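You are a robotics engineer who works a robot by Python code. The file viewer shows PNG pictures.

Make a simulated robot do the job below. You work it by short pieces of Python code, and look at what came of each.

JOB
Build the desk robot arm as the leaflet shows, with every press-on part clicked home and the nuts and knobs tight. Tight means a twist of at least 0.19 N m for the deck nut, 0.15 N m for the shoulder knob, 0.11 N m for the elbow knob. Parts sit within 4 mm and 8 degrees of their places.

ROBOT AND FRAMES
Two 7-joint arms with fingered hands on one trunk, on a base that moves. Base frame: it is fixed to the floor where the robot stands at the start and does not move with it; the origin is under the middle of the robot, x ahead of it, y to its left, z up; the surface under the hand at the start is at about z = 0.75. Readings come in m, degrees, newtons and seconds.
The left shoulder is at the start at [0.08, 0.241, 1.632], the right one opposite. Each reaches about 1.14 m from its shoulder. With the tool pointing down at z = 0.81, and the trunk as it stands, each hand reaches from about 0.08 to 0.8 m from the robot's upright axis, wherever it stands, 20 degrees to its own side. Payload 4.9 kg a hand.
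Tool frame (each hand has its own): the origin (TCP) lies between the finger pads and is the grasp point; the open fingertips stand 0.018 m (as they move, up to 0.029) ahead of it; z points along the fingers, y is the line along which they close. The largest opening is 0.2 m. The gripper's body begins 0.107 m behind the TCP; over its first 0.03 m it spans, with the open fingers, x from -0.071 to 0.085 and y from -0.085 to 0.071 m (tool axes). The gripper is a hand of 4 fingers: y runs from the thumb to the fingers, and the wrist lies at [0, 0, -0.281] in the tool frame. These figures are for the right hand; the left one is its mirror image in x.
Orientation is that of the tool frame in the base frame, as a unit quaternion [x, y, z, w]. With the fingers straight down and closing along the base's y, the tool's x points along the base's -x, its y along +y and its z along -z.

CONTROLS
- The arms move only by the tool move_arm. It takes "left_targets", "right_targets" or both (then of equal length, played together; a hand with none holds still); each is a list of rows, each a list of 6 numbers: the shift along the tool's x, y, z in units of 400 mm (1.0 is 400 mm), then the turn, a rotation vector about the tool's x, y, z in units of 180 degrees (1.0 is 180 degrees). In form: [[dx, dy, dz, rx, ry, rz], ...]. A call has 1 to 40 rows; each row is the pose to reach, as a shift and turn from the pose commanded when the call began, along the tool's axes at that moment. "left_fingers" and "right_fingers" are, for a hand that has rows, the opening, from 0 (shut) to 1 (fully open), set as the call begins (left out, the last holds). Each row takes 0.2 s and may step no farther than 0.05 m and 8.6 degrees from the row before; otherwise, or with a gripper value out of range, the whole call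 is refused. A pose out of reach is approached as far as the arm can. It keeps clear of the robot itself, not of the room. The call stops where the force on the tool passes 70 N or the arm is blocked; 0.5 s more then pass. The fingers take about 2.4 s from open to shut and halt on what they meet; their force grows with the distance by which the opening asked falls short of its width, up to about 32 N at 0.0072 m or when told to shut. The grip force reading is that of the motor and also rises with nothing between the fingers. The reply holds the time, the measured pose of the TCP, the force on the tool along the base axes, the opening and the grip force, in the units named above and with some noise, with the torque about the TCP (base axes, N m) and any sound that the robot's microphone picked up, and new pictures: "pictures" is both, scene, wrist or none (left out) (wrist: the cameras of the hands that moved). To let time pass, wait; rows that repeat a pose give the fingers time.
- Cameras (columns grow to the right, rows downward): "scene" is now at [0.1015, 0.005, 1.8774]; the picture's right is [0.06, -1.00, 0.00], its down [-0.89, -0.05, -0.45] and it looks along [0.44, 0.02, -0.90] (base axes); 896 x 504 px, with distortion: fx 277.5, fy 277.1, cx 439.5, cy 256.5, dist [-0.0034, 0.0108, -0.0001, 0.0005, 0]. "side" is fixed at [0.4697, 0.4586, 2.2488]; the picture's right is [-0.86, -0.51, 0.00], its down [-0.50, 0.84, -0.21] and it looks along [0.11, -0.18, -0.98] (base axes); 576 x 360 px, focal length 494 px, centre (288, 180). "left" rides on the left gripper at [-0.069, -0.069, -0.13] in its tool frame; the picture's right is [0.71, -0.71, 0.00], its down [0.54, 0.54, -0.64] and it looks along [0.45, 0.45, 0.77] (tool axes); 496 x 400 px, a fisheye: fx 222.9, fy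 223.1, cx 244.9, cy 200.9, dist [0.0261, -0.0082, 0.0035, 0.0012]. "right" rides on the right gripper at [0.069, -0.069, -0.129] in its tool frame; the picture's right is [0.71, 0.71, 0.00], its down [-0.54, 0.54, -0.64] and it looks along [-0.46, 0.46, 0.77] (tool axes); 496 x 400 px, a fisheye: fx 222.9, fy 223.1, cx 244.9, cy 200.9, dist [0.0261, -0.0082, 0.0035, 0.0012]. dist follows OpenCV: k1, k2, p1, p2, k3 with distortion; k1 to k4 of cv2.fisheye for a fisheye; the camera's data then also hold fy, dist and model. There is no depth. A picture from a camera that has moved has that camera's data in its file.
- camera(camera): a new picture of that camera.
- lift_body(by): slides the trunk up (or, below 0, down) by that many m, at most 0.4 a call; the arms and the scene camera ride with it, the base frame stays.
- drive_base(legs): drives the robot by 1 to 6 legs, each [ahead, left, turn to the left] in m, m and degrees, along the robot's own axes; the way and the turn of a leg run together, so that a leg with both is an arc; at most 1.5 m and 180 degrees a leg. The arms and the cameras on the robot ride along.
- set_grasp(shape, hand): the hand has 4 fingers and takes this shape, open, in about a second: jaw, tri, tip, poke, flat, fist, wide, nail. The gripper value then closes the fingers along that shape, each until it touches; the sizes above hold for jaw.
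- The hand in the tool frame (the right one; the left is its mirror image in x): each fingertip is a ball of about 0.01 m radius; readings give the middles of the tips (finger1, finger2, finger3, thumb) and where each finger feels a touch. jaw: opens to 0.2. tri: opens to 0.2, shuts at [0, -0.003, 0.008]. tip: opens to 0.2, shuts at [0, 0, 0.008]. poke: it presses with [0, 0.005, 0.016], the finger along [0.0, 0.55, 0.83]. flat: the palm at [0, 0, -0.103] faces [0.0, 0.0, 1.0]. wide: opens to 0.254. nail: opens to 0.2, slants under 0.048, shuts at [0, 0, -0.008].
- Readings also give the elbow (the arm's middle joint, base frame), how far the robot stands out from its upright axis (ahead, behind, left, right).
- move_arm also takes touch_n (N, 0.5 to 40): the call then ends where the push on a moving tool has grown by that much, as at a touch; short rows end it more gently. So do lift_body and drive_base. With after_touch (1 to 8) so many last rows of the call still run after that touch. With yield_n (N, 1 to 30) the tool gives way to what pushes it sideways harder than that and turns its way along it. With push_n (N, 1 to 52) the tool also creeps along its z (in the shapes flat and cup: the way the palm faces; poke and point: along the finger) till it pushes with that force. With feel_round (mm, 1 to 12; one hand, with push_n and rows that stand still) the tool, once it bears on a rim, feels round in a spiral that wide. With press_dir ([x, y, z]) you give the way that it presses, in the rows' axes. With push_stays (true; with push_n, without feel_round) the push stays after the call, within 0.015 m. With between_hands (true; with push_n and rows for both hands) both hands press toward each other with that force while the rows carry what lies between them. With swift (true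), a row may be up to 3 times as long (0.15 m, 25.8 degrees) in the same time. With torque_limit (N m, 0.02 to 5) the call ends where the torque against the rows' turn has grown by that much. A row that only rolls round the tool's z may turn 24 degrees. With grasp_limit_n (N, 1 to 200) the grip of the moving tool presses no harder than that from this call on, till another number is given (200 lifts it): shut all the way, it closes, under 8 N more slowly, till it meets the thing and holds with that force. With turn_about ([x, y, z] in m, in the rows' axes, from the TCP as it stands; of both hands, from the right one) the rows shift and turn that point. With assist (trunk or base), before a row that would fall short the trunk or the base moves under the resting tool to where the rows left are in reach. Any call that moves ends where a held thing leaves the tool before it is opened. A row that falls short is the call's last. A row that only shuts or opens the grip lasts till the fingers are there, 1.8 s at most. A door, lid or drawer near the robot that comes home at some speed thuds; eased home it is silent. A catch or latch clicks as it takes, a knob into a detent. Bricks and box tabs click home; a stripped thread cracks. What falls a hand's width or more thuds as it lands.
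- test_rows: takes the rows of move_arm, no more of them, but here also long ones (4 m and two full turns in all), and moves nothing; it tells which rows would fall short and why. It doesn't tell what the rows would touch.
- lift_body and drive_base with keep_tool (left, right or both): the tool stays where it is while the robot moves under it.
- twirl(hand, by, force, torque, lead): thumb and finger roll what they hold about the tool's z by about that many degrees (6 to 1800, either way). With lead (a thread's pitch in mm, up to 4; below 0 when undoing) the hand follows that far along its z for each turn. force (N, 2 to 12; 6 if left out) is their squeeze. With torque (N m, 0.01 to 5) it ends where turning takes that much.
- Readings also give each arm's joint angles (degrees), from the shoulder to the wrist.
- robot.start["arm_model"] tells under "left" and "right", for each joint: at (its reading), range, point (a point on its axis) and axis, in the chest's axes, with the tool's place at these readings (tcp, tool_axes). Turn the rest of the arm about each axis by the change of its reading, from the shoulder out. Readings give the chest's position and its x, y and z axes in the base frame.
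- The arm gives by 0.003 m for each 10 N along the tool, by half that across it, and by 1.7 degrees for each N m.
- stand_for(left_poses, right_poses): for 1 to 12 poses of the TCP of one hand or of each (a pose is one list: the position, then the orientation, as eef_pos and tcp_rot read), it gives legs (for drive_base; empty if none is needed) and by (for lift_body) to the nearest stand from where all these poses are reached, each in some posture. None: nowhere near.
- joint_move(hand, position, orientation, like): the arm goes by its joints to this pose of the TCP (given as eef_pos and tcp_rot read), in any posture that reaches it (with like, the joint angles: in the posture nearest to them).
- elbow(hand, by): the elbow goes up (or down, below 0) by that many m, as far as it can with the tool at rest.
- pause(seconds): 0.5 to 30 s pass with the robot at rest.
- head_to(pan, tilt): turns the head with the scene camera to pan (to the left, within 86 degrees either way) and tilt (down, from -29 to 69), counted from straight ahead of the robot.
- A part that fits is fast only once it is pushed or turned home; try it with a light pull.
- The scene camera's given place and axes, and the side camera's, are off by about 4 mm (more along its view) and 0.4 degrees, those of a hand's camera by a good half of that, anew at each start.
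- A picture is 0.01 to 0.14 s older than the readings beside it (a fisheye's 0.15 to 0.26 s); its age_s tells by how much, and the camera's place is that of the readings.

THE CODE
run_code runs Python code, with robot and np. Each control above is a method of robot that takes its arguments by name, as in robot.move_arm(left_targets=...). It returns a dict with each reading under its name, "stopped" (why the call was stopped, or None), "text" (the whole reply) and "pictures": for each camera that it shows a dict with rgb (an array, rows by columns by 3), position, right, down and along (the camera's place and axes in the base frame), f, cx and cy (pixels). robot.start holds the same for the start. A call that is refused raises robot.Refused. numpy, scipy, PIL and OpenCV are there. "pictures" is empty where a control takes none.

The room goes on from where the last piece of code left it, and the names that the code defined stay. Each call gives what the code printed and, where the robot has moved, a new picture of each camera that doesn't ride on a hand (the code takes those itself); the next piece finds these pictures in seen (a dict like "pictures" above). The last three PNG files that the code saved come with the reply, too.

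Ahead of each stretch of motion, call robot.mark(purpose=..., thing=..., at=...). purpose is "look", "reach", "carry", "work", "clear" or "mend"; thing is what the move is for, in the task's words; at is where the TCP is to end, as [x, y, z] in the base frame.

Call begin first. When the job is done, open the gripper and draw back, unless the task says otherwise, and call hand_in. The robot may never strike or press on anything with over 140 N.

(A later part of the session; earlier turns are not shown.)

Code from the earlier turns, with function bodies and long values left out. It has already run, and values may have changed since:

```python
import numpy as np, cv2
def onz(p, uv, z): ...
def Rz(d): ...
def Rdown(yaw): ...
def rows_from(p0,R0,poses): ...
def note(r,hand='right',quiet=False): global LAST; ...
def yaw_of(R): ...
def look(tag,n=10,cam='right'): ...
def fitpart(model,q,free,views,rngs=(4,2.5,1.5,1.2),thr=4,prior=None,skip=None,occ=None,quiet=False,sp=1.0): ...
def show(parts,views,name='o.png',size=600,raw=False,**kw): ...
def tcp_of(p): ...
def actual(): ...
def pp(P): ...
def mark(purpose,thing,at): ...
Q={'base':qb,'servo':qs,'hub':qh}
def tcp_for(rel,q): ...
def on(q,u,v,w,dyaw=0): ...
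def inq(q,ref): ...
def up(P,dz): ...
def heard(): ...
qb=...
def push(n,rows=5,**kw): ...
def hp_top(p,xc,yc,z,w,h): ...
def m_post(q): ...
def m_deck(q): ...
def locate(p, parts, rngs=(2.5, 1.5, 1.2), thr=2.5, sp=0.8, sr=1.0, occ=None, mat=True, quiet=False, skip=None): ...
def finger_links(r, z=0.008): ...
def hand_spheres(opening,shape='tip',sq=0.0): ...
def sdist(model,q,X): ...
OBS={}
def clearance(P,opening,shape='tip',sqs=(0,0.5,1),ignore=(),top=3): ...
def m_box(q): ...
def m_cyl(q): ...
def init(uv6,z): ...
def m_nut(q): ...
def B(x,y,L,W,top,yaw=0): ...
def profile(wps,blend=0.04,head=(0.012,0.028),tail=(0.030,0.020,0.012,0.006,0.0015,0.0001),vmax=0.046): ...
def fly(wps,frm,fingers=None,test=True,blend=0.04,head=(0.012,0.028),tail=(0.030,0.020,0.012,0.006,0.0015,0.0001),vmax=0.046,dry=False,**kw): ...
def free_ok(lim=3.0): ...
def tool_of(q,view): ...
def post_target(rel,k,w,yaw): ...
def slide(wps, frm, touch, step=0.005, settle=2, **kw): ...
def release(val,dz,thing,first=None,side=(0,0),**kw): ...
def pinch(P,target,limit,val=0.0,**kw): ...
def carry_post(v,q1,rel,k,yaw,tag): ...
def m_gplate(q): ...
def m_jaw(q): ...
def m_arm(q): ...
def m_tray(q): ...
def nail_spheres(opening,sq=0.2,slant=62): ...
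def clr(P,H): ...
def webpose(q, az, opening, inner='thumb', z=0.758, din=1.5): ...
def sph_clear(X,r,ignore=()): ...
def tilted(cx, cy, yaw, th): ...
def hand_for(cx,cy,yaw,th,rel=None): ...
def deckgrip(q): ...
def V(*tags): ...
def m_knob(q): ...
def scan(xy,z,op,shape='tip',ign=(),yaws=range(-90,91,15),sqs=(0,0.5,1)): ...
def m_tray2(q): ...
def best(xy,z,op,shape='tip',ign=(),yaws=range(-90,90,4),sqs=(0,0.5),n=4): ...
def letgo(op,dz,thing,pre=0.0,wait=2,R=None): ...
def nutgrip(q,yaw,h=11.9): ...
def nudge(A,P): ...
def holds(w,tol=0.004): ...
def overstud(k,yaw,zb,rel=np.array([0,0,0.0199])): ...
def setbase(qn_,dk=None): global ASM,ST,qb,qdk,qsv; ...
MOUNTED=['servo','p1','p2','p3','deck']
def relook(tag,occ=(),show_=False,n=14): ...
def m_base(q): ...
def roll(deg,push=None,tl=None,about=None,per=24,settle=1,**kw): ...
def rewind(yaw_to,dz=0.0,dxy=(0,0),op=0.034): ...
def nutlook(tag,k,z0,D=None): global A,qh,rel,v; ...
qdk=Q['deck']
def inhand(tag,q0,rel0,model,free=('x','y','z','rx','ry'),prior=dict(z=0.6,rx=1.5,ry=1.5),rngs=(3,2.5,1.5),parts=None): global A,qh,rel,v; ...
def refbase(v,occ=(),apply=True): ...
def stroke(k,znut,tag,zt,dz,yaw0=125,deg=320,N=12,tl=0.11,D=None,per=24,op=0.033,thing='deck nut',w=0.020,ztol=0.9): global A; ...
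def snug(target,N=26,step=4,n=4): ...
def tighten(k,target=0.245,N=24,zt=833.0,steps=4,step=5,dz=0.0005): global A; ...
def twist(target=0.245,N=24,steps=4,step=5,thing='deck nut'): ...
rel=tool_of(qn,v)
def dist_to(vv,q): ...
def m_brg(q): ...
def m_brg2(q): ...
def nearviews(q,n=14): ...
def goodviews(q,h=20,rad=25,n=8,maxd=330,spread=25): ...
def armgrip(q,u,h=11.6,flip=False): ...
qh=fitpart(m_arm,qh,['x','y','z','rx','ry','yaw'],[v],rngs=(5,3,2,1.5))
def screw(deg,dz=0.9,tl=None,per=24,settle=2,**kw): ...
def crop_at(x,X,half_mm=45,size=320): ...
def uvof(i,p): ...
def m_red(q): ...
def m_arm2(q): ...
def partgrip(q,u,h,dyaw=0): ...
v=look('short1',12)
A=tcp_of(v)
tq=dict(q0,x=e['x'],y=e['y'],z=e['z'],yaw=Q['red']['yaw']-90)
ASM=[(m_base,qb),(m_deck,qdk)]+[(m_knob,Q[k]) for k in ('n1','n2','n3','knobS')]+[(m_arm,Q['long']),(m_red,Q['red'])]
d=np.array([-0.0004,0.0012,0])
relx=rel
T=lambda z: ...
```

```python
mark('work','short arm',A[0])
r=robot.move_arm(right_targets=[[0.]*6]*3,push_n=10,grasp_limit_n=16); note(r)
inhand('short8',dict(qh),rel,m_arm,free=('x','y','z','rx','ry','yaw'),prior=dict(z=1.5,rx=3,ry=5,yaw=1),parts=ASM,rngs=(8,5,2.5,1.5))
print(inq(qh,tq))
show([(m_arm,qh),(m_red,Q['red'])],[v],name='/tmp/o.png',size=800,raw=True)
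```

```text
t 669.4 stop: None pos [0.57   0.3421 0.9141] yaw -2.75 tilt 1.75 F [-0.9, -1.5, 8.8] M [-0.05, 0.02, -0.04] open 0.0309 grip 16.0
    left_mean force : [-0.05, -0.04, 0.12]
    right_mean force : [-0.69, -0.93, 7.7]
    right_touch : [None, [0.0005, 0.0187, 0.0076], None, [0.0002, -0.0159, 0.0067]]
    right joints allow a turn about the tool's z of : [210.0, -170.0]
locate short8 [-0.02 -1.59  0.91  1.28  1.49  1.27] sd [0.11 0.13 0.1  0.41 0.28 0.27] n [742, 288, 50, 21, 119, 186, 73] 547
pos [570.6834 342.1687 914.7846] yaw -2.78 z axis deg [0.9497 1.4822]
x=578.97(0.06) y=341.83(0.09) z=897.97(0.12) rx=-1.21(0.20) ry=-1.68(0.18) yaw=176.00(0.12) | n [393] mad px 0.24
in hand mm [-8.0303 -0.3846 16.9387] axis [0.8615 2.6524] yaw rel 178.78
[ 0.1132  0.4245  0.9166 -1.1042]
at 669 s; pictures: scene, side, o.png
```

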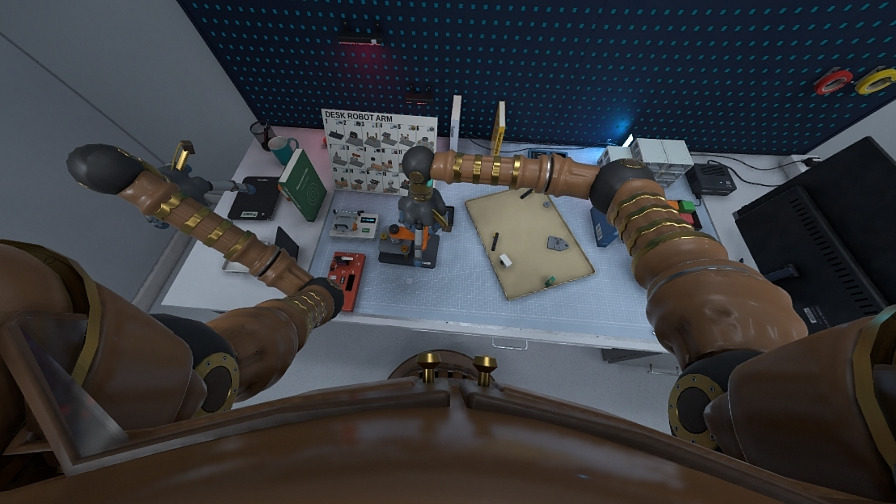

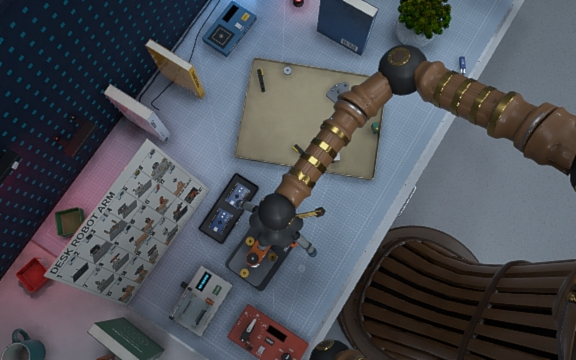

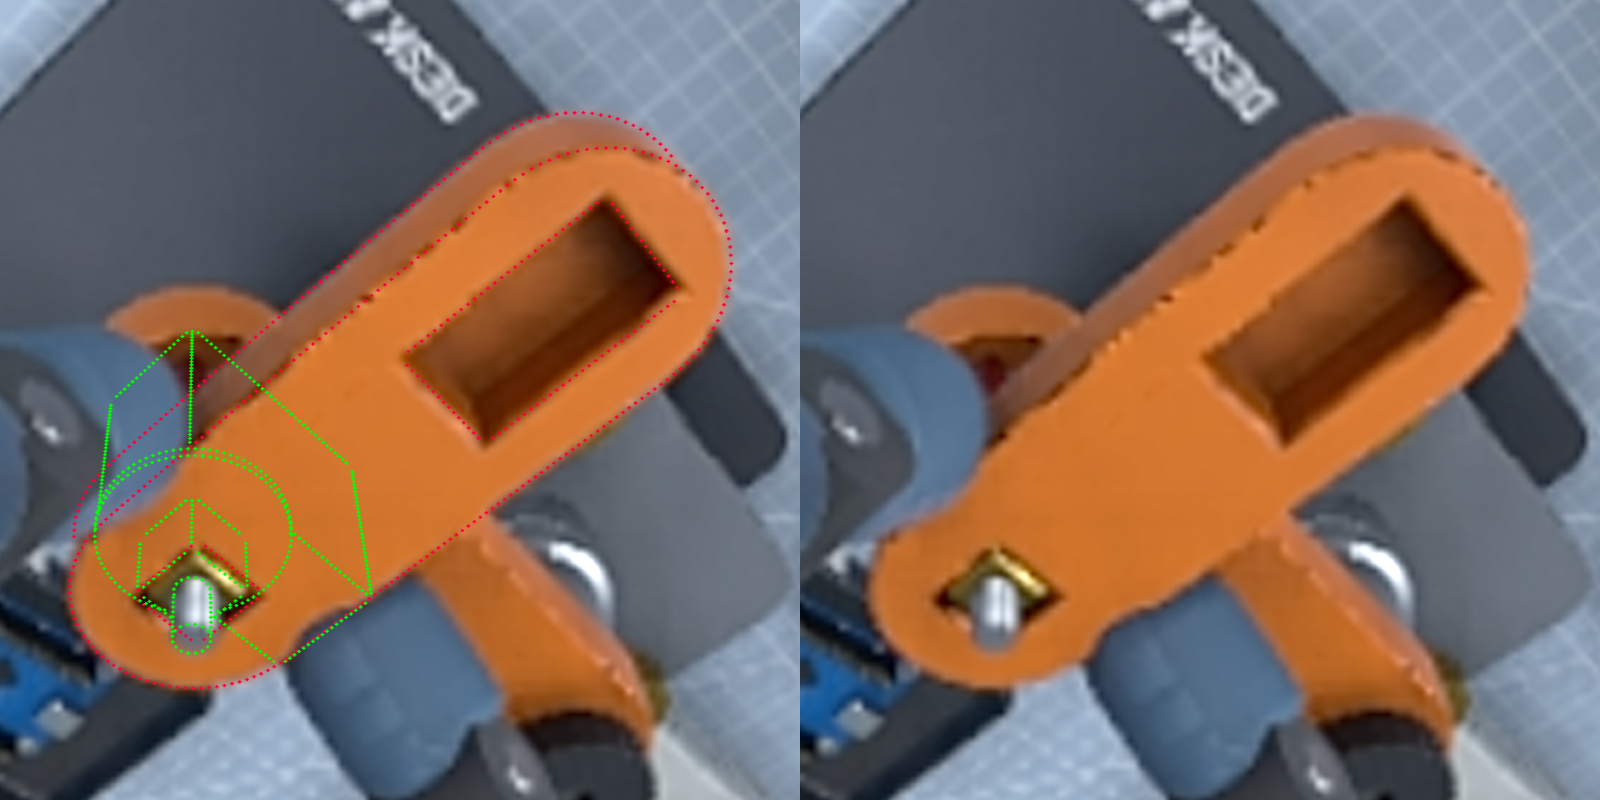

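```python
qE=dict(Q['knobE'],z=753.8,hn=3.5,dn=12)
vs=goodviews(qE,h=12,rad=12,maxd=380)
qE=fitpart(m_knob,qE,['x','y','D','H','d','hn'],vs,rngs=(2.5,2,1.5,1.2))
show([(m_knob,qE)],vs[:6],name='/tmp/o.png',size=400,raw=True)
def nailclear(P,op,sqs=(0,),ign=()):
    out=[]
    for s in sqs:
        S=nail_spheres(op,s); X=(P[0]+S[:,:3]@P[1].T)*1e3
        out.append([(d,n,int(S[i,4])+1) for d,n,i in sph_clear(X,S[:,3]*1e3,ign)[:2]])
    return out
for yw in range(-90,131,10):
    P=(np.array([qE['x'],qE['y'],756.1])/1e3,Rdown(yw)); print(yw,nailclear(P,0.035,(0,0.3),('knobE',)))
```

```text
[('deck2', 190), ('deck24', 220), ('servo_g3', 228), ('deck25', 234), ('deck10', 264), ('servo1', 274), ('deck15', 279), ('postA0', 295)]
x=810.69(0.05) y=-126.46(0.04) D=25.45(0.06) H=13.76(0.06) d=6.25(0.10) hn=4.83(0.10) | n [142, 148, 88, 119, 147, 148, 158, 152] mad px 0.20
-90 [[(1.4, 'tray', 2), (19.6, 'bluebook', 3)], [(1.4, 'tray', 2), (28.9, 'bluebook', 3)]]
-80 [[(7.6, 'tray', 2), (25.1, 'jaw2', 2)], [(7.6, 'tray', 2), (25.1, 'jaw2', 2)]]
-70 [[(14.6, 'tray', 2), (20.9, 'jaw2', 2)], [(14.6, 'tray', 2), (20.9, 'jaw2', 2)]]
-60 [[(9.1, 'tray', 4), (18.6, 'jaw2', 2)], [(9.1, 'tray', 4), (18.6, 'jaw2', 2)]]
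-50 [[(2.5, 'tray', 4), (17.6, 'jaw2', 2)], [(2.5, 'tray', 4), (17.6, 'jaw2', 2)]]
-40 [[(-2.3, 'tray', 4), (19.7, 'jaw2', 2)], [(-2.3, 'tray', 4), (19.7, 'jaw2', 2)]]
-30 [[(-6.3, 'tray', 4), (22.6, 'jaw2', 2)], [(-6.3, 'tray', 4), (22.6, 'jaw2', 2)]]
-20 [[(-8.8, 'tray', 4), (25.8, 'jaw2', 2)], [(-8.8, 'tray', 4), (25.8, 'jaw2', 2)]]
-10 [[(-10.0, 'tray', 4), (9.7, 'gplate', 1)], [(-10.0, 'tray', 4), (10.3, 'gplate', 1)]]
0 [[(-9.8, 'tray', 4), (-3.2, 'gplate', 1)], [(-9.8, 'tray', 4), (-1.6, 'gplate', 1)]]
10 [[(-10.8, 'tray', 4), (-0.1, 'gplate', 1)], [(-10.8, 'tray', 4), (5.5, 'gplate', 1)]]
20 [[(-11.3, 'tray', 4), (10.9, 'gplate', 1)], [(-11.3, 'tray', 4), (16.4, 'gplate', 1)]]
30 [[(-11.0, 'tray', 4), (29.2, 'jaw2', 3)], [(-11.0, 'tray', 4), (20.8, 'jaw2', 3)]]
40 [[(-9.8, 'tray', 4), (31.4, 'jaw2', 3)], [(-9.8, 'tray', 4), (23.0, 'jaw2', 3)]]
50 [[(-10.0, 'tray', 4), (30.7, 'jaw2', 3)], [(-10.0, 'tray', 3), (22.4, 'jaw2', 3)]]
60 [[(-9.4, 'tray', 4), (27.2, 'jaw2', 3)], [(-9.4, 'tray', 4), (18.8, 'jaw2', 3)]]
70 [[(-6.8, 'tray', 4), (22.6, 'jaw2', 3)], [(-6.8, 'tray', 4), (13.0, 'jaw2', 3)]]
80 [[(-3.1, 'tray', 4), (21.4, 'bluebook', 1)], [(-3.1, 'tray', 4), (19.9, 'jaw2', 3)]]
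90 [[(1.4, 'tray', 4), (19.6, 'bluebook', 1)], [(1.4, 'tray', 4), (28.9, 'bluebook', 1)]]
100 [[(7.6, 'tray', 4), (25.1, 'jaw2', 4)], [(7.6, 'tray', 4), (25.1, 'jaw2', 4)]]
110 [[(14.6, 'tray', 4), (20.9, 'jaw2', 4)], [(14.6, 'tray', 4), (20.9, 'jaw2', 4)]]
120 [[(9.1, 'tray', 2), (18.6, 'jaw2', 4)], [(9.1, 'tray', 2), (18.6, 'jaw2', 4)]]
130 [[(2.5, 'tray', 2), (17.6, 'jaw2', 4)], [(2.5, 'tray', 2), (17.6, 'jaw2', 4)]]
at 669 s; pictures: none, as the robot has not moved
```

View /tmp/o.png

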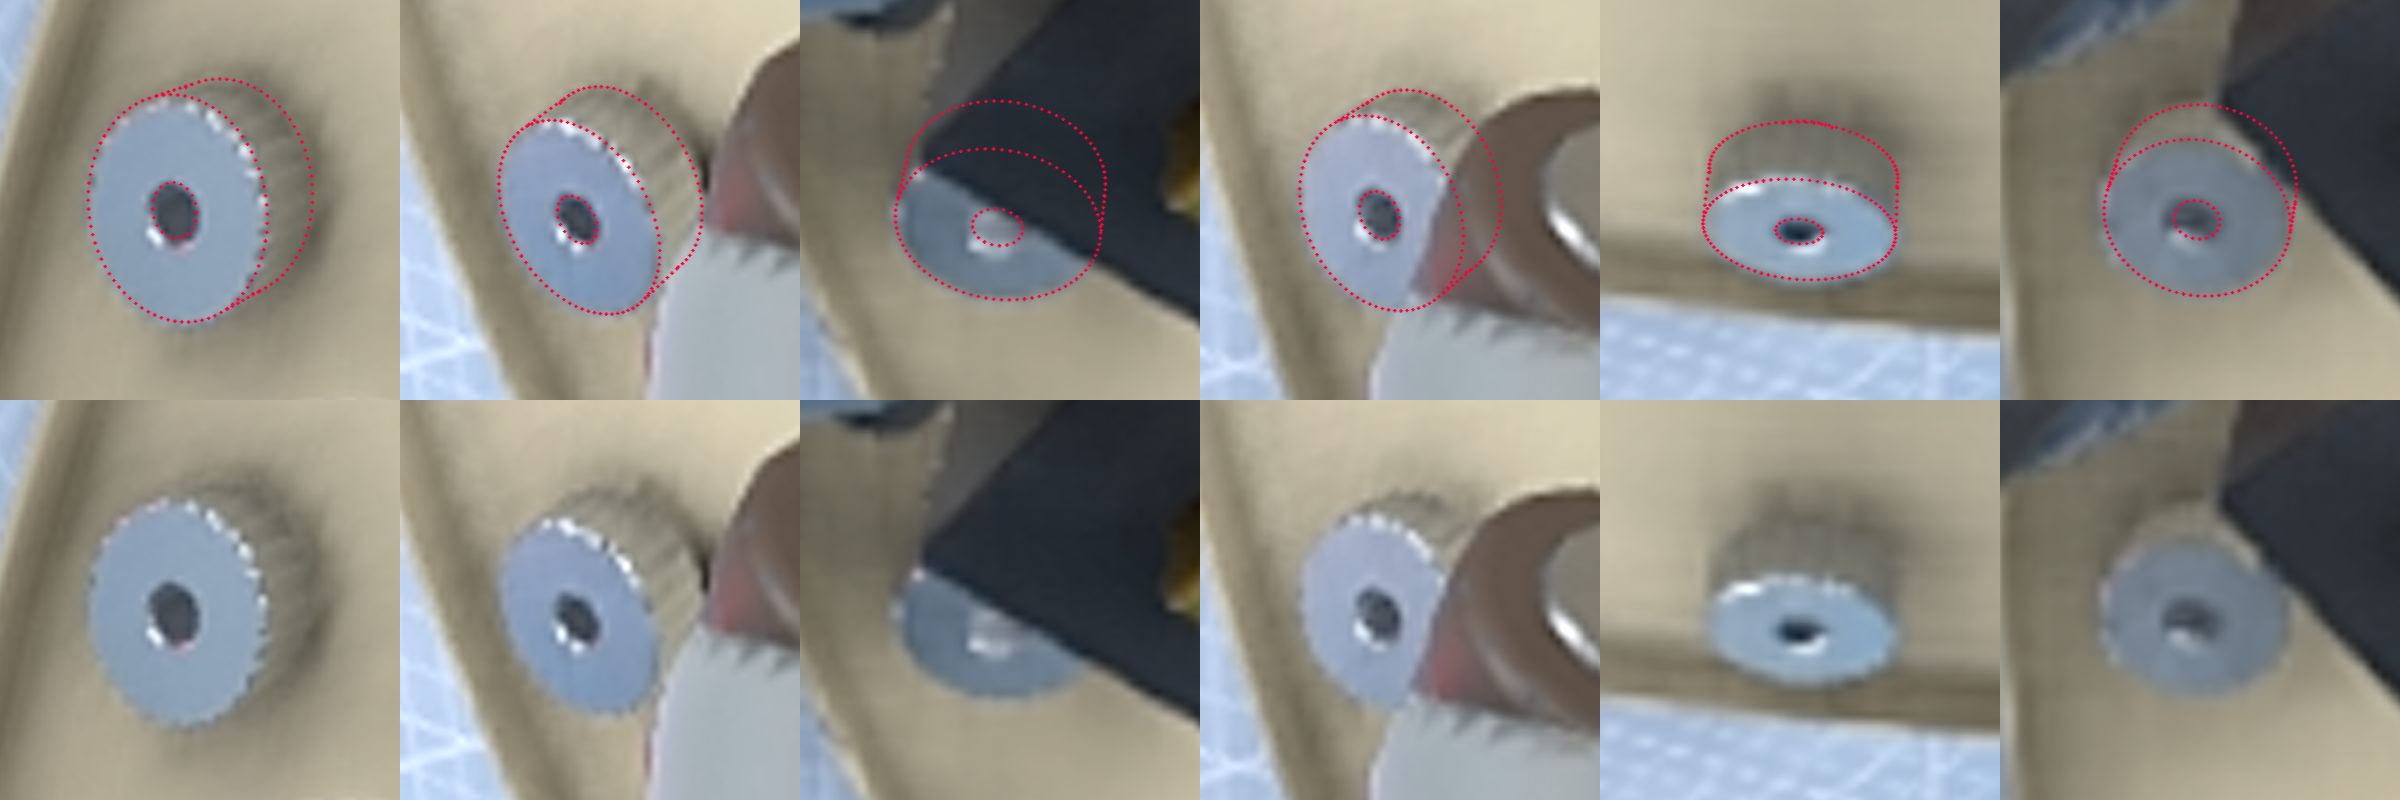

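```python
Q['knobE']=qE; OBS['knobE']=(m_knob,qE)
Q['short']=dict(qh,rx=0,ry=0,z=897.6); OBS['short']=(m_arm,Q['short']); MOUNTED.append('short')
print('lamp',(onz(V('red0')[0],np.array([1120,555])/2.5,0.76)*1e3).round(0))
scan((qE['x'],qE['y']),0.7731,0.038,'tip',('knobE',),yaws=range(100,126,5))
Pg=nutgrip(qE,112,h=11.3)
A=actual(); E=up(A,0.032)
wps=[(np.array([0.66,0.16,0.935]),Rdown(35)),(np.array([0.77,-0.05,0.89]),Rdown(90)),up(Pg,0.055),up(Pg,0.022)]
for P in profile([E]+wps,blend=0.04)[-10:]: print(P[0].round(3),round(yaw_of(P[1])),clearance(P,0.038,'tip',(0,),top=2))
print(robot.test_rows(right_targets=rows_from(A[0],A[1],wps+[Pg]))['text'][:600])
```

```text
lamp [ 908. -356.  760.]
   100 [('tray', (9.0, 4)), ('bluebook', (30.8, 1))]
   105 [('tray', (11.6, 4)), ('jaw2', (33.6, 4))]
   110 [('tray', (14.3, 4)), ('jaw2', (32.2, 4))]
   115 [('tray', (12.7, 2)), ('jaw2', (31.1, 4))]
   120 [('tray', (10.0, 2)), ('jaw2', (30.2, 4))]
   125 [('tray', (7.4, 2)), ('jaw2', (29.7, 4))]
[ 0.755 -0.02   0.896] 82 [('bluebook', (125.6, 1)), ('jaw2', (126.8, 4))]
[ 0.77  -0.05   0.886] 90 [('bluebook', (95.6, 1)), ('jaw2', (112.9, 4))]
[ 0.785 -0.078  0.868] 98 [('bluebook', (69.8, 1)), ('knobE', (90.1, 4))]
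[ 0.799 -0.105  0.846] 106 [('bluebook', (53.5, 1)), ('knobE', (62.7, 4))]
[ 0.808 -0.122  0.831] 111 [('knobE', (46.8, 4)), ('tray', (55.3, 4))]
[ 0.811 -0.126  0.814] 112 [('knobE', (31.0, 4)), ('tray', (37.8, 2))]
[ 0.811 -0.126  0.802] 112 [('knobE', (20.8, 2)), ('tray', (28.7, 2))]
[ 0.811 -0.126  0.797] 112 [('knobE', (16.1, 2)), ('tray', (24.6, 2))]
[ 0.811 -0.126  0.795] 112 [('knobE', (15.0, 2)), ('tray', (23.7, 2))]
[ 0.811 -0.126  0.795] 112 [('knobE', (14.9, 2)), ('tray', (23.6, 2))]
right hand would fall short: row 3, 4, 5 (row 3: joint 7 at its end (1 is at the shoulder); short by 0.029 m and 6.0 degrees; another posture of the arm reaches the last pose; with assist the robot looks for a place from which the rows are in reach)
right fingertips at the last pose, as now bent (base frame): [[0.856, -0.234, 0.762], [0.789, -0.136, 0.761], [0.769, -0.02, 0.763], [0.834, -0.118, 0.762]]
at 669 s; pictures: scene, side
```

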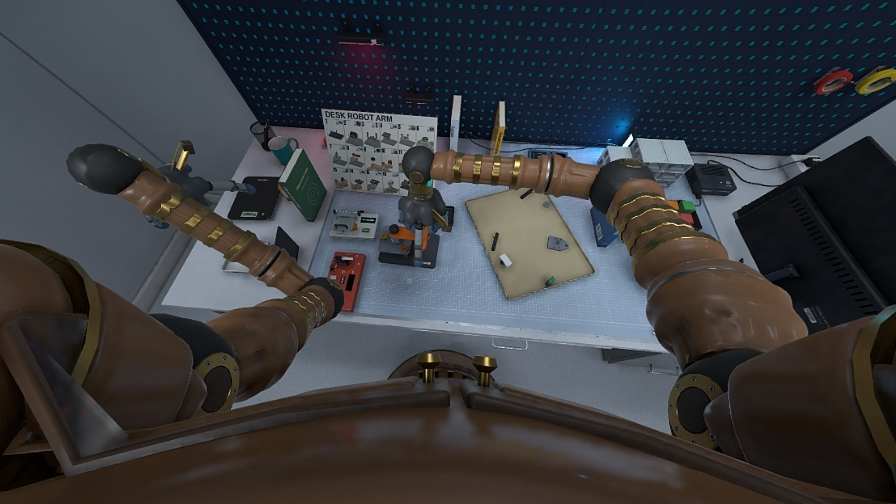

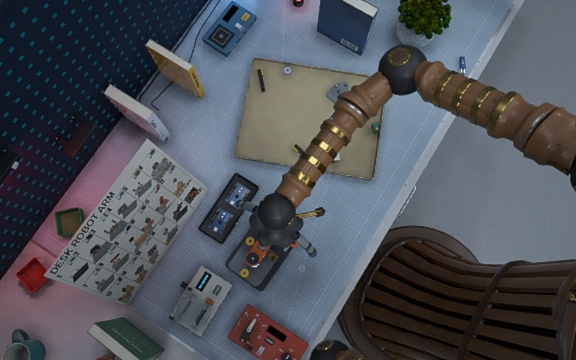

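```python
Pg=nutgrip(qE,-68,h=11.2)
A=actual(); E=(A[0]+[0,0,0.032],Rdown(-3))
mark('clear','short arm',E[0])
poses=[up(A,0.0)]*2+profile([A,E],head=(0.004,0.011,0.02),tail=(0.008,0.001),vmax=0.03)
r=robot.move_arm(right_targets=rows_from(up(A,-0.003)[0],A[1],poses),right_fingers=0.046/0.2); note(r)
v=look('short9',14); locate(v,ASM,occ=[(m_arm,Q['short'])]); 
q=fitpart(m_arm,Q['short'],['x','y','z','yaw','rx','ry'],[v],rngs=(3,2,1.5),prior=dict(z=0.7)); print(inq(q,tq))
mark('reach','elbow knob',Pg[0])
A=actual()
wps=[(np.array([0.68,0.14,0.93]),Rdown(-35)),up(Pg,0.07),up(Pg,0.022)]
r=fly(wps,A,fingers=0.038/0.2,blend=0.04)
v=look('ke0',12); locate(v,[]); A=tcp_of(v); pp(A)
qE=fitpart(m_knob,qE,['x','y'],[v],rngs=(3,2,1.5))
show([(m_knob,qE)],[v],name='/tmp/o.png',size=500,raw=True)
```

```text
t 671.3 stop: None pos [0.5712 0.3415 0.9455] yaw -2.86 tilt 0.11 F [-0.1, 0.7, 0.1] M [0.0, 0.0, -0.01] open 0.0448 grip 0.1
    right joints allow a turn about the tool's z of : [190.0, -170.0]
locate short9 [-0.39 -0.59  0.53 -1.24  0.68  1.02] sd [0.13 0.14 0.09 0.43 0.27 0.26] n [748, 324, 51, 69, 33, 102, 236, 109] 651
x=579.22(0.06) y=342.02(0.09) z=897.72(0.16) yaw=176.14(0.14) rx=-1.85(0.22) ry=-1.54(0.28) | n [428] mad px 0.18
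[-0.1341  0.2235  0.6683 -0.9596]
t 676.0 stop: None pos [ 0.8113 -0.1258  0.7936] yaw -68.14 tilt 0.36 F [-0.7, 1.4, 0.6] M [-0.03, -0.06, 0.04] open 0.0392 grip 0.1
    right joints allow a turn about the tool's z of : [180.0, -160.0]
locate ke0 [ 0.84 -1.26  0.95  1.15 -0.9   1.13] sd [0.15 0.19 0.12 0.53 0.56 0.25] n [] 255
pos [ 811.6299 -126.2859  793.8933] yaw -68.19 z axis deg [0.2876 0.1717]
x=810.67(0.07) y=-126.57(0.07) | n [126] mad px 0.18
at 676 s; pictures: scene, side, o.png
```

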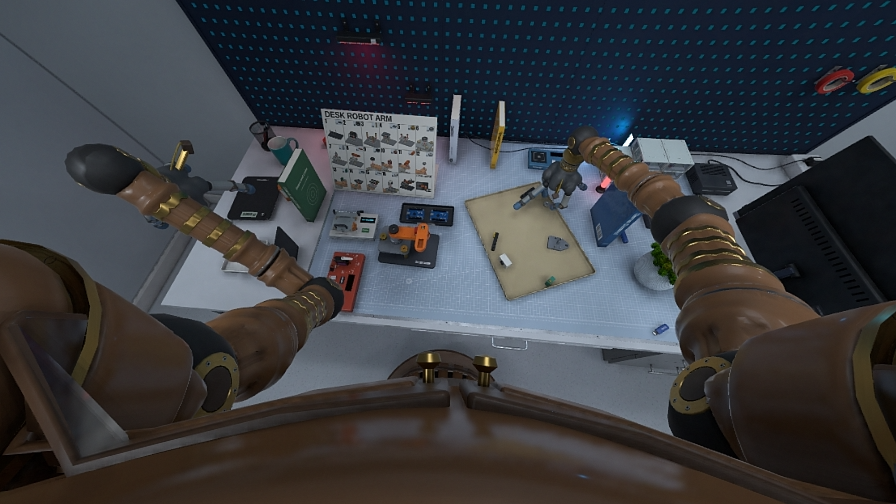

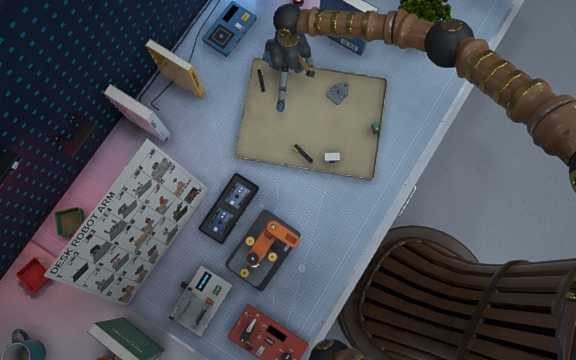

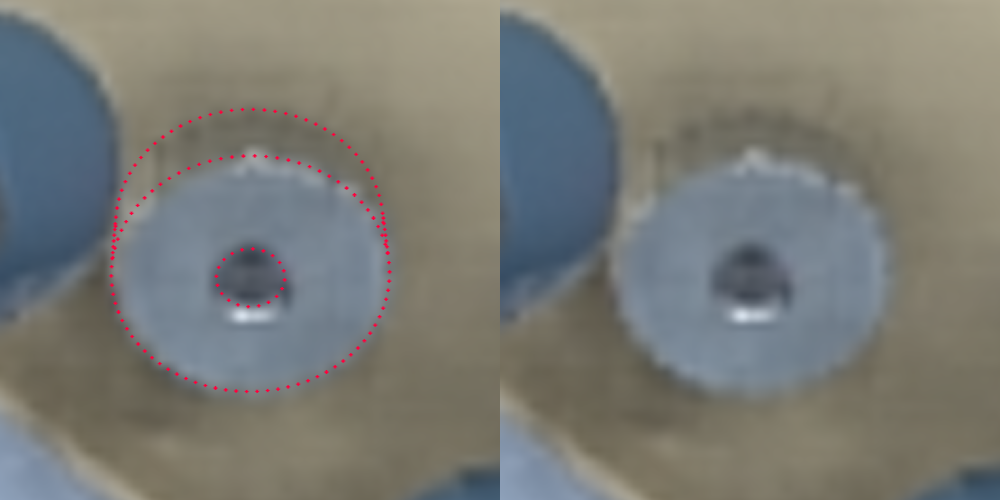

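```python
Pg=nutgrip(qE,-68,h=11.2)
r=slide([up(Pg,0.016),Pg],A,3.0,step=0.005)
v=look('ke1',12); locate(v,[(m_knob,qE)]); A=tcp_of(v); pp(A); print(Pg[1].T@(Pg[0]-A[0])*1e3, LAST['right_force'])
```

```text
t 677.7 stop: None pos [ 0.8105 -0.1263  0.7745] yaw -68.14 tilt 0.46 F [0.1, 0.1, -0.7] M [0.0, 0.03, 0.0] open 0.0392 grip 0.0
    right joints allow a turn about the tool's z of : [190.0, -160.0]
locate ke1 [ 0.53 -0.44  2.65 -0.24  0.63 -0.11] sd [0.18 0.18 0.16 0.73 0.69 0.55] n [143] 125
pos [ 809.7903 -126.55    776.0589] yaw -68.15 z axis deg [-0.3583  0.1889]
[-0.3505  0.8058  3.0589] [0.1, 0.1, -0.7]
at 678 s; pictures: scene, side
```

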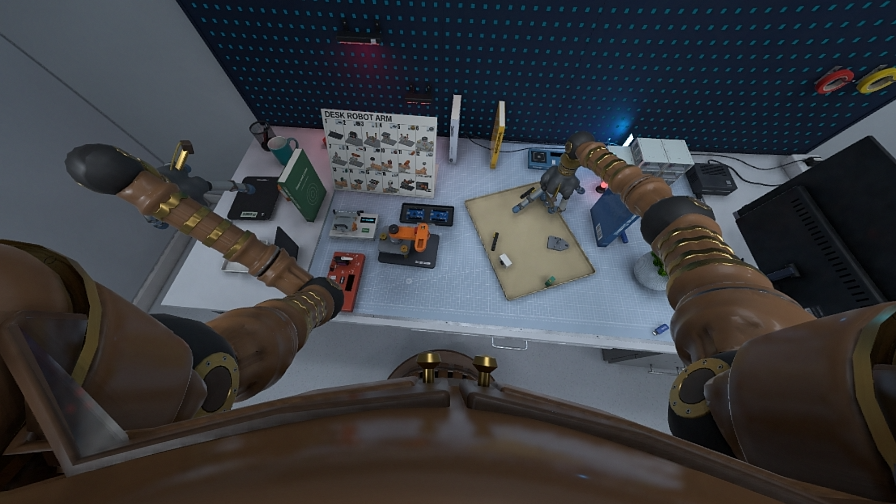

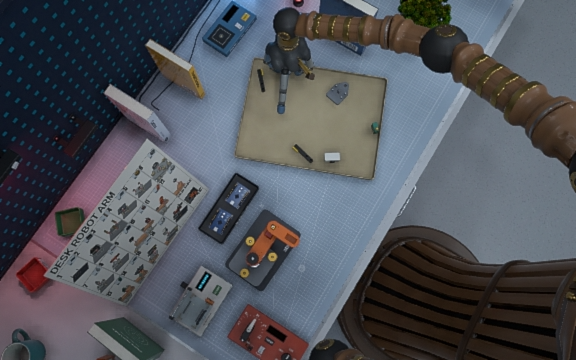

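```python
A1=actual(); d=np.array([Pg[0][0]-A[0][0],Pg[0][1]-A[0][1],0])
r=robot.move_arm(right_targets=rows_from(A1[0],A1[1],[(A1[0]+d+[0,0,-z],A1[1]) for z in (0.0015,0.0024,0.0024)]),touch_n=3.0); note(r)
q0=dict(qE,rx=0,ry=0,yaw=0)
r=robot.move_arm(right_targets=[[0.]*6],right_fingers=0.0,grasp_limit_n=12); note(r); holds(0.0225,0.005)
rel0=(np.array([0,0,0.0193]),Pg[1].T@Rz(0))
KE=dict(x=579.2,y=342.05,z=910.3,yaw=qb['yaw'],rx=0,ry=0)
Pp=(np.array([KE['x'],KE['y'],924+19.3])/1e3,Rdown(120))
mark('carry','elbow knob',up(Pp,-0.009)[0])
A=actual()
r=fly([up(A,0.06),(np.array([0.72,0.06,0.93]),Rdown(10)),(np.array([0.62,0.26,0.965]),Rdown(95)),up(Pp,0.020),Pp],A,head=(0.004,0.012,0.025),blend=0.02)
ASM=[(m_base,qb),(m_deck,qdk)]+[(m_knob,Q[k]) for k in ('n1','n2','n3','knobS')]+[(m_arm,Q['long']),(m_red,Q['red']),(m_arm,Q['short'])]
inhand('ke2',q0,rel0,m_knob,free=('x','y','z','rx','ry'),prior=dict(z=0.5,rx=1,ry=1),parts=ASM)
print(inq(qh,KE))
show([(m_knob,qh),(m_arm,Q['short']),(m_red,Q['red'])],[v],name='/tmp/o.png',size=800,raw=True)
```

```text
t 678.9 stop: stopped in row 3 (right hand): the force on the tool changed by as much as was asked; the commanded pose now lies on the row's line, as far along as the tool got pos [ 0.8105 -0.1261  0.7725] yaw -68.14 tilt 0.46 F [-1.1, -0.6, 1.2] M [0.0, -0.04, 0.0] open 0.0391 grip 0.1
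    right_touch : [None, [-0.0034, 0.0264, 0.0199], None, None]
    right joints allow a turn about the tool's z of : [190.0, -160.0]
    stopped in row 3 (right hand) : the force on the tool changed by as much as was asked; the commanded pose now lies on the row's line, as far along as the tool got
t 680.6 stop: None pos [ 0.8107 -0.1261  0.7721] yaw -68.14 tilt 0.46 F [-1.1, -0.2, 0.1] M [0.0, 0.03, 0.04] open 0.0232 grip 11.8
    left_mean force : [0.15, 0.11, -0.07]
    right_mean force : [0.33, 0.31, 1.12]
    right_touch : [None, [0.0003, 0.0121, 0.0066], None, [0.0001, -0.0129, 0.0064]]
    right joints allow a turn about the tool's z of : [190.0, -160.0]
Traceback (most recent call last):
  File "code262", line 10, in <module>
    r=fly([up(A,0.06),(np.array([0.72,0.06,0.93]),Rdown(10)),(np.array([0.62,0.26,0.965]),Rdown(95)),up(Pp,0.020),Pp],A,head=(0.004,0.012,0.025),blend=0.02)
RuntimeError: right hand would fall short: row 27, 28, 29, 30, 31, 32 (row 27: joint 6, 7 at its end (1 is at the shoulder); short by 0.004 m and 44.0 degrees; another posture of the arm reaches the last pose; with assist the robot looks for a place from which the rows are in reach)
right fingertips at the last pose, as now bent (base frame): [[0.642, 0.23, 0.944], [0.561, 0.332, 0.937], [0.515, 0.45, 0.941], [0.595, 0.352, 0.937]]
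at 681 s; pictures: scene, side
```

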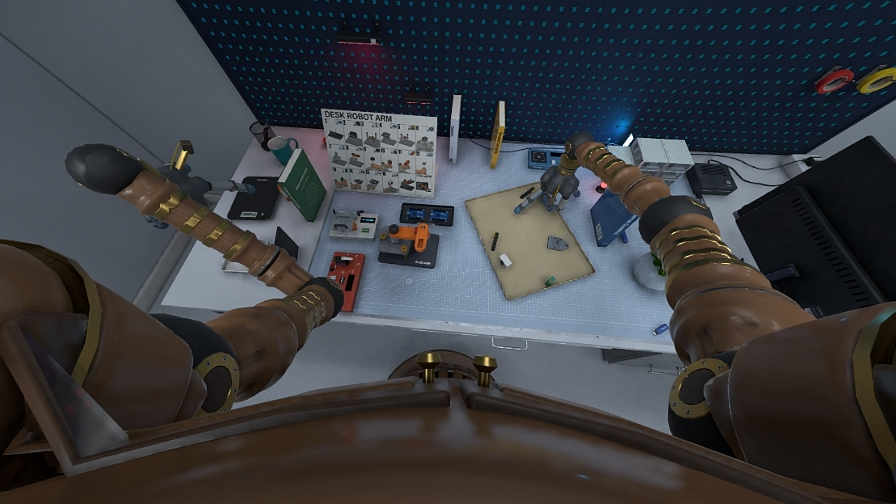

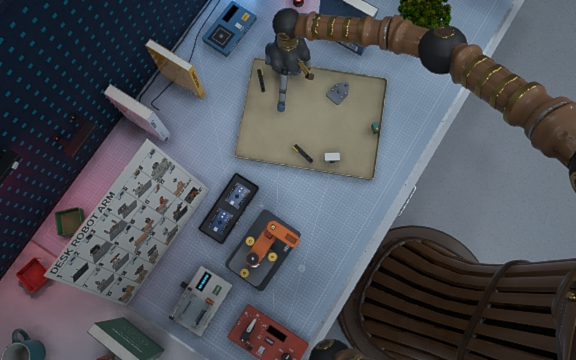

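```python
def dry(wps,frm,**kw):
    poses=profile([frm]+wps,**kw); t=robot.test_rows(right_targets=rows_from(frm[0],frm[1],poses))['text']; return len(poses),t[:170].split('\n')[0]
for ye,y1,y2,zz in ((120,-20,60,0.965),(110,-20,60,0.965),(100,-20,60,0.965),(100,0,80,0.96),(90,-10,60,0.96),(120,-40,20,0.96)):
    Pp=(np.array([KE['x'],KE['y'],924+19.3])/1e3,Rdown(ye))
    wps=[up(A,0.06),(np.array([0.72,0.06,0.92]),Rdown(y1)),(np.array([0.61,0.28,zz]),Rdown(y2)),up(Pp,0.015),Pp]
    print(ye,y1,y2,dry(wps,A,blend=0.02,head=(0.004,0.012,0.025)))
print(robot.start['arm_model']['right'].keys() if isinstance(robot.start['arm_model']['right'],dict) else '', LAST['right_joint angles'])
```

```text
120 -20 60 (31, 'right hand would fall short: row 26, 27, 28, 29, 30, 31 (row 26: joint 6, 7 at its end (1 is at the shoulder); short by 0.002 m and 45.0 degrees; another posture of the a')
110 -20 60 (30, 'every row is in reach')
100 -20 60 (29, 'every row is in reach')
100 0 80 (29, 'every row is in reach')
90 -10 60 (28, 'every row is in reach')
120 -40 20 (33, 'right hand would fall short: row 28, 29, 30, 31, 32, 33 (row 28: joint 6, 7 at its end (1 is at the shoulder); short by 0.001 m and 45.0 degrees; another posture of the a')
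dict_keys(['at', 'range', 'point', 'axis', 'slides', 'tcp', 'tool_axes']) [34.9, 60.7, -88.1, 44.7, 67.4, -70.9, -8.7]
at 681 s; pictures: scene, side
```

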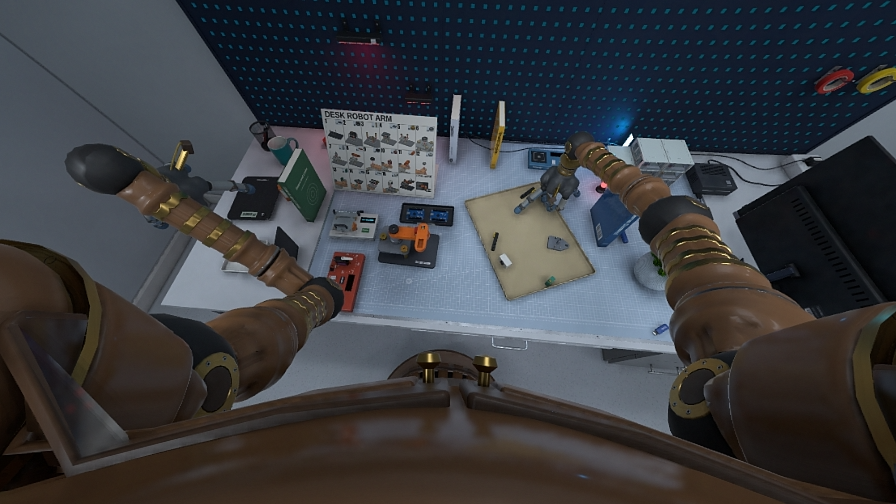

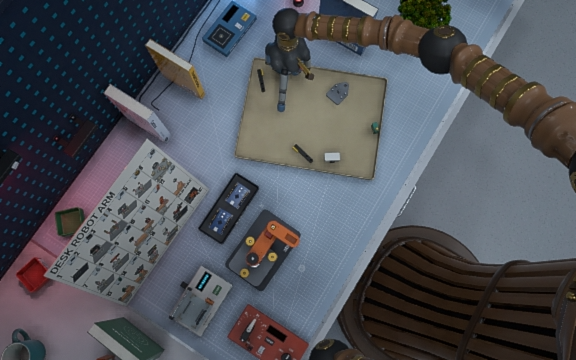

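```python
print(robot.start['arm_model']['right']['range'])
Pp=(np.array([KE['x'],KE['y'],924+19.3])/1e3,Rdown(100))
wps=[up(A,0.06),(np.array([0.72,0.06,0.92]),Rdown(-10)),(np.array([0.61,0.28,0.96]),Rdown(72)),up(Pp,0.015),Pp]
r=fly(wps,A,head=(0.004,0.012,0.025),blend=0.02); print(LAST['right_joint angles'])
ASM=[(m_base,qb),(m_deck,qdk)]+[(m_knob,Q[k]) for k in ('n1','n2','n3','knobS')]+[(m_arm,Q['long']),(m_red,Q['red']),(m_arm,Q['short'])]
inhand('ke2',q0,rel0,m_knob,free=('x','y','z','rx','ry'),prior=dict(z=0.5,rx=1,ry=1),parts=ASM)
print(inq(qh,KE))
show([(m_knob,qh),(m_arm,Q['short']),(m_red,Q['red'])],[v],name='/tmp/o.png',size=800,raw=True)
```

```text
[[-107.0, 107.0], [-66.0, 124.0], [-147.0, 147.0], [2.0, 147.0], [-164.0, 164.0], [-115.0, 115.0], [-172.0, 172.0]]
t 687.3 stop: None pos [0.5779 0.3403 0.9434] yaw 99.82 tilt 0.16 F [0.6, 0.1, -0.2] M [0.0, -0.01, 0.01] open 0.0232 grip 11.5
    right_touch : [None, [0.0007, 0.0117, 0.0068], None, [0.0004, -0.0124, 0.0075]]
    right joints allow a turn about the tool's z of : [300.0, -70.0]
[15.3, 75.4, -101.8, 98.8, 73.2, -80.9, -103.6]
locate ke2 [-0.09 -0.57  1.52  0.34 -1.06  1.35] sd [0.13 0.12 0.08 0.43 0.28 0.19] n [833, 370, 11, 5, 152, 37, 288, 48, 211] 589
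pos [577.2486 340.322  944.1278] yaw 99.93 z axis deg [ 0.0825 -0.0805]
x=577.47(0.25) y=341.21(0.18) z=925.02(0.30) rx=-0.65(0.49) ry=0.33(0.53) | n [91] mad px 0.24
in hand mm [-0.8706 -0.3495 19.102 ] axis [-0.4858 -0.5028] yaw rel 68.00
[-0.9596  1.6649 14.7249 82.0654]
at 687 s; pictures: scene, side, o.png
```

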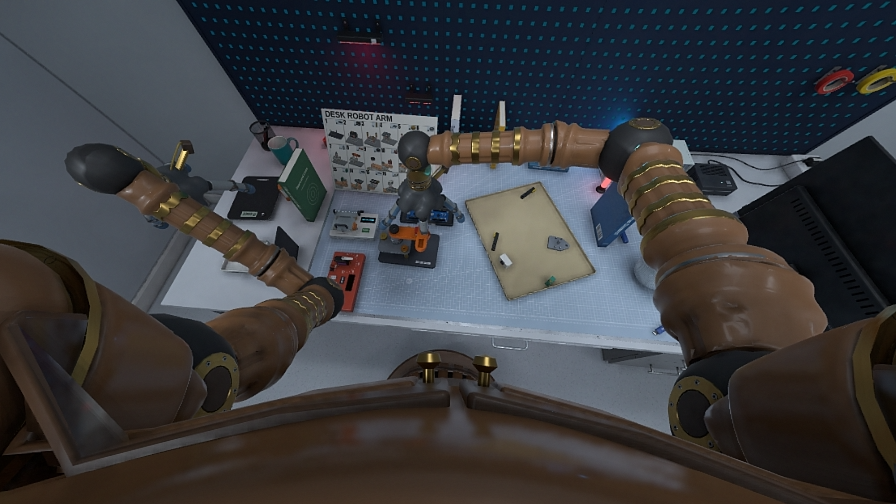

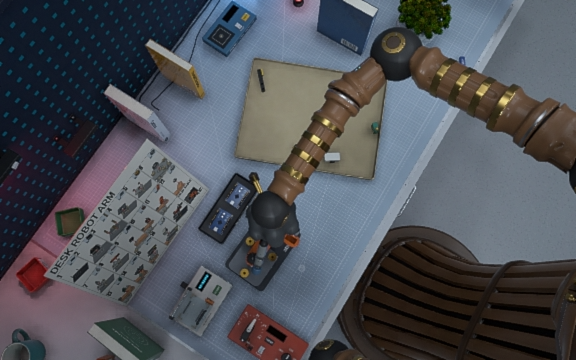

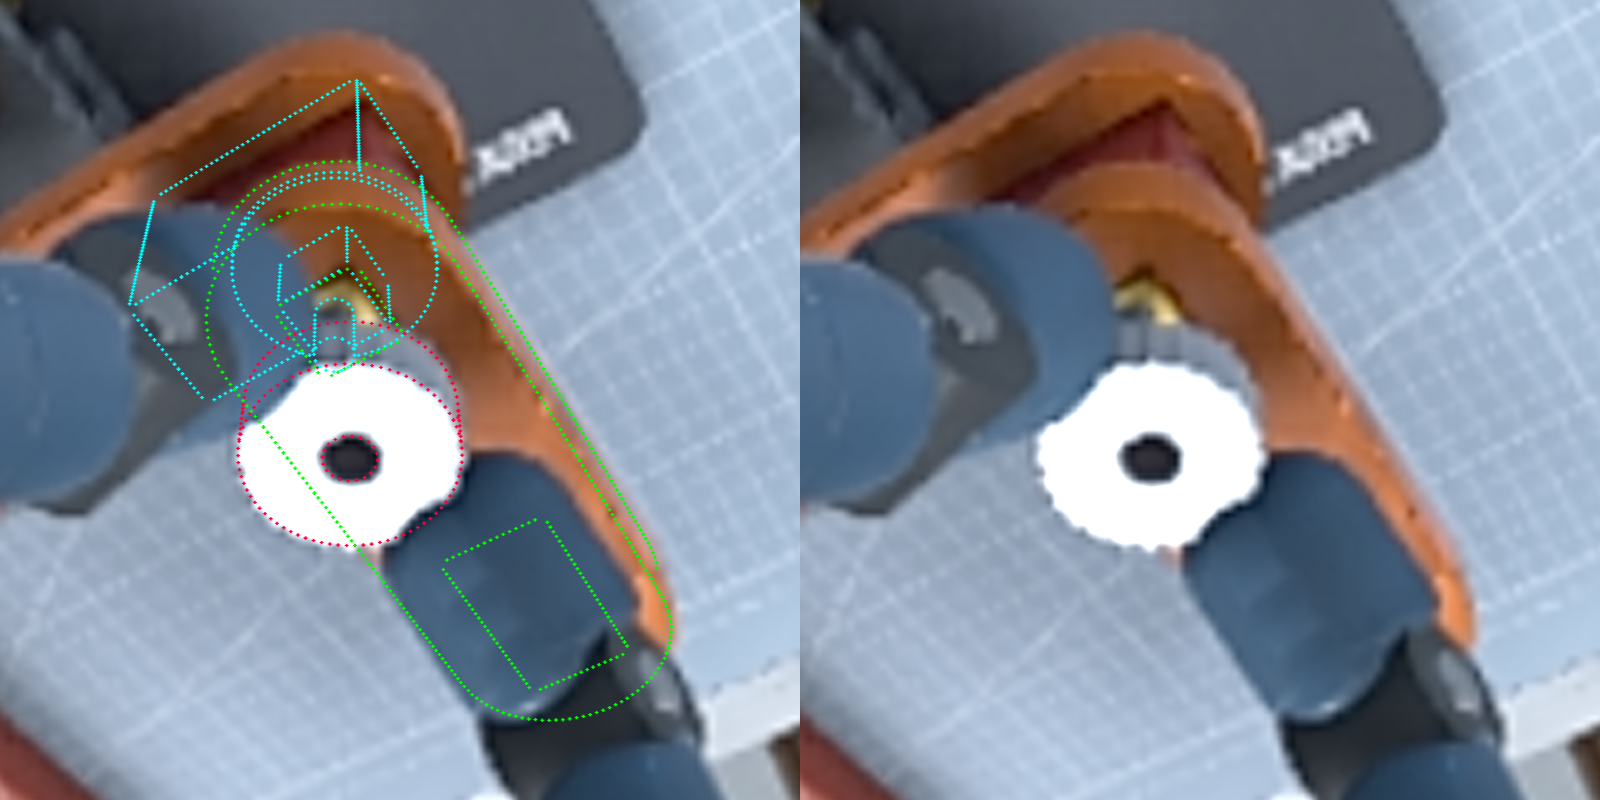

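```python
KE.update(x=579.3,y=342.1)
relk=(np.array([-0.0007,-0.0003,0.0192]),rel0[1]); R_=Rdown(100)
T=lambda z:(np.array([KE['x'],KE['y'],z])/1e3-R_@relk[0],R_)
r=slide([T(921.5),T(910.5)],A,3.0,step=0.003)
KDE=dict(D=25.4,H=13.8,hn=4.8,dn=12,d=6.6,yaw=0,z=0)
nutlook('ke3',KE,LAST['right_eef_pos'][2]*1e3-19.2,KDE)
```

```text
t 689.4 stop: stopped in row 7 (right hand): the force on the tool changed by as much as was asked; the commanded pose now lies on the row's line, as far along as the tool got pos [0.5804 0.343  0.9309] yaw 99.82 tilt 0.16 F [-0.1, 0.1, 1.9] M [0.01, -0.03, 0.01] open 0.0234 grip 12.4
    right_touch : [None, [0.0001, 0.0118, 0.0072], None, [-0.0009, -0.012, 0.0067]]
    right joints allow a turn about the tool's z of : [300.0, -70.0]
    stopped in row 7 (right hand) : the force on the tool changed by as much as was asked; the commanded pose now lies on the row's line, as far along as the tool got
pos [579.1271 341.5302 932.4853] yaw 99.92 z axis deg [ 0.1098 -0.105 ]
   nut on stud [-0.16 -0.01  4.33] extra [-0.9 -1.4  1.2 -0.1  0.5  0.4]
in hand mm [-0.4096 -0.2105 17.8534] axis [ 0.1224 -0.0901] yaw rel -99.92
at 689 s; pictures: scene, side
```

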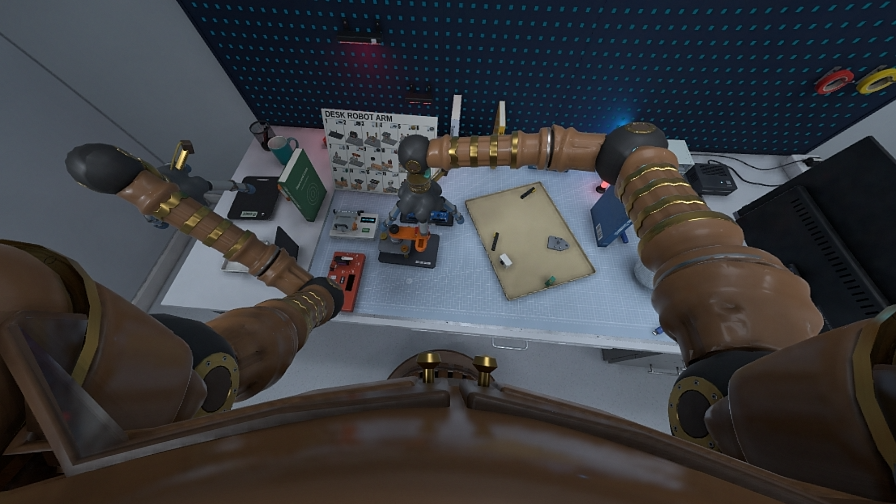

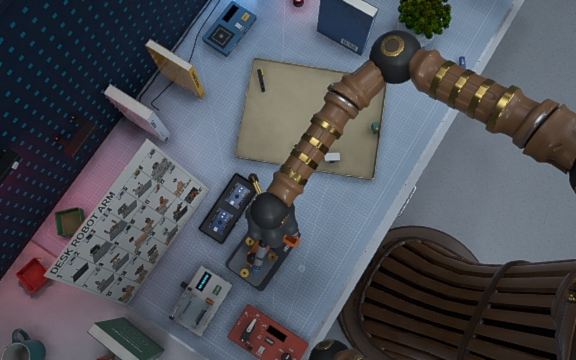

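```python
mark('work','elbow knob',A[0])
r=screw(280,dz=0.8,tl=0.08)
note(robot.pause(seconds=0.5),quiet=True)
nutlook('ke4',KE,913.6,KDE); print(LAST['right_joint angles'])
A1=actual()
print(robot.test_rows(right_targets=[[0,0,0,0,0,-a/180] for a in range(20,321,20)])['text'][:200])
```

```text
t 693.0 stop: None pos [0.5798 0.342  0.9312] yaw -179.77 tilt 0.11 F [0.8, 0.7, 0.4] M [-0.02, -0.02, 0.01] open 0.0229 grip 11.8
    left_mean force : [-0.65, 0.13, -0.07]
    right_mean force : [0.4, 1.1, 0.82]
    right_touch : [None, [-0.0001, 0.0119, 0.0068], None, [-0.0008, -0.0131, 0.0071]]
    right joints allow a turn about the tool's z of : [20.0, -350.0]
pos [580.2911 341.203  931.9438] yaw -179.82 z axis deg [-0.0619  0.0489]
   nut on stud [ 0.11 -0.71  3.98] extra [ 1.6 -0.3  0.6 -0.7  1.3 -0.1]
in hand mm [-0.2578 -0.9428 17.6625] axis [-0.0618 -0.0491] yaw rel 179.82
[9.3, 38.5, -62.5, 97.4, 36.7, -112.5, 152.9]
every row is in reach
right fingertips at the last pose, as now bent (base frame): [[0.669, 0.268, 0.925], [0.568, 0.328, 0.924], [0.485, 0.422, 0.928], [0.593, 0.358, 0.924]]
at 694 s; pictures: scene, side
```

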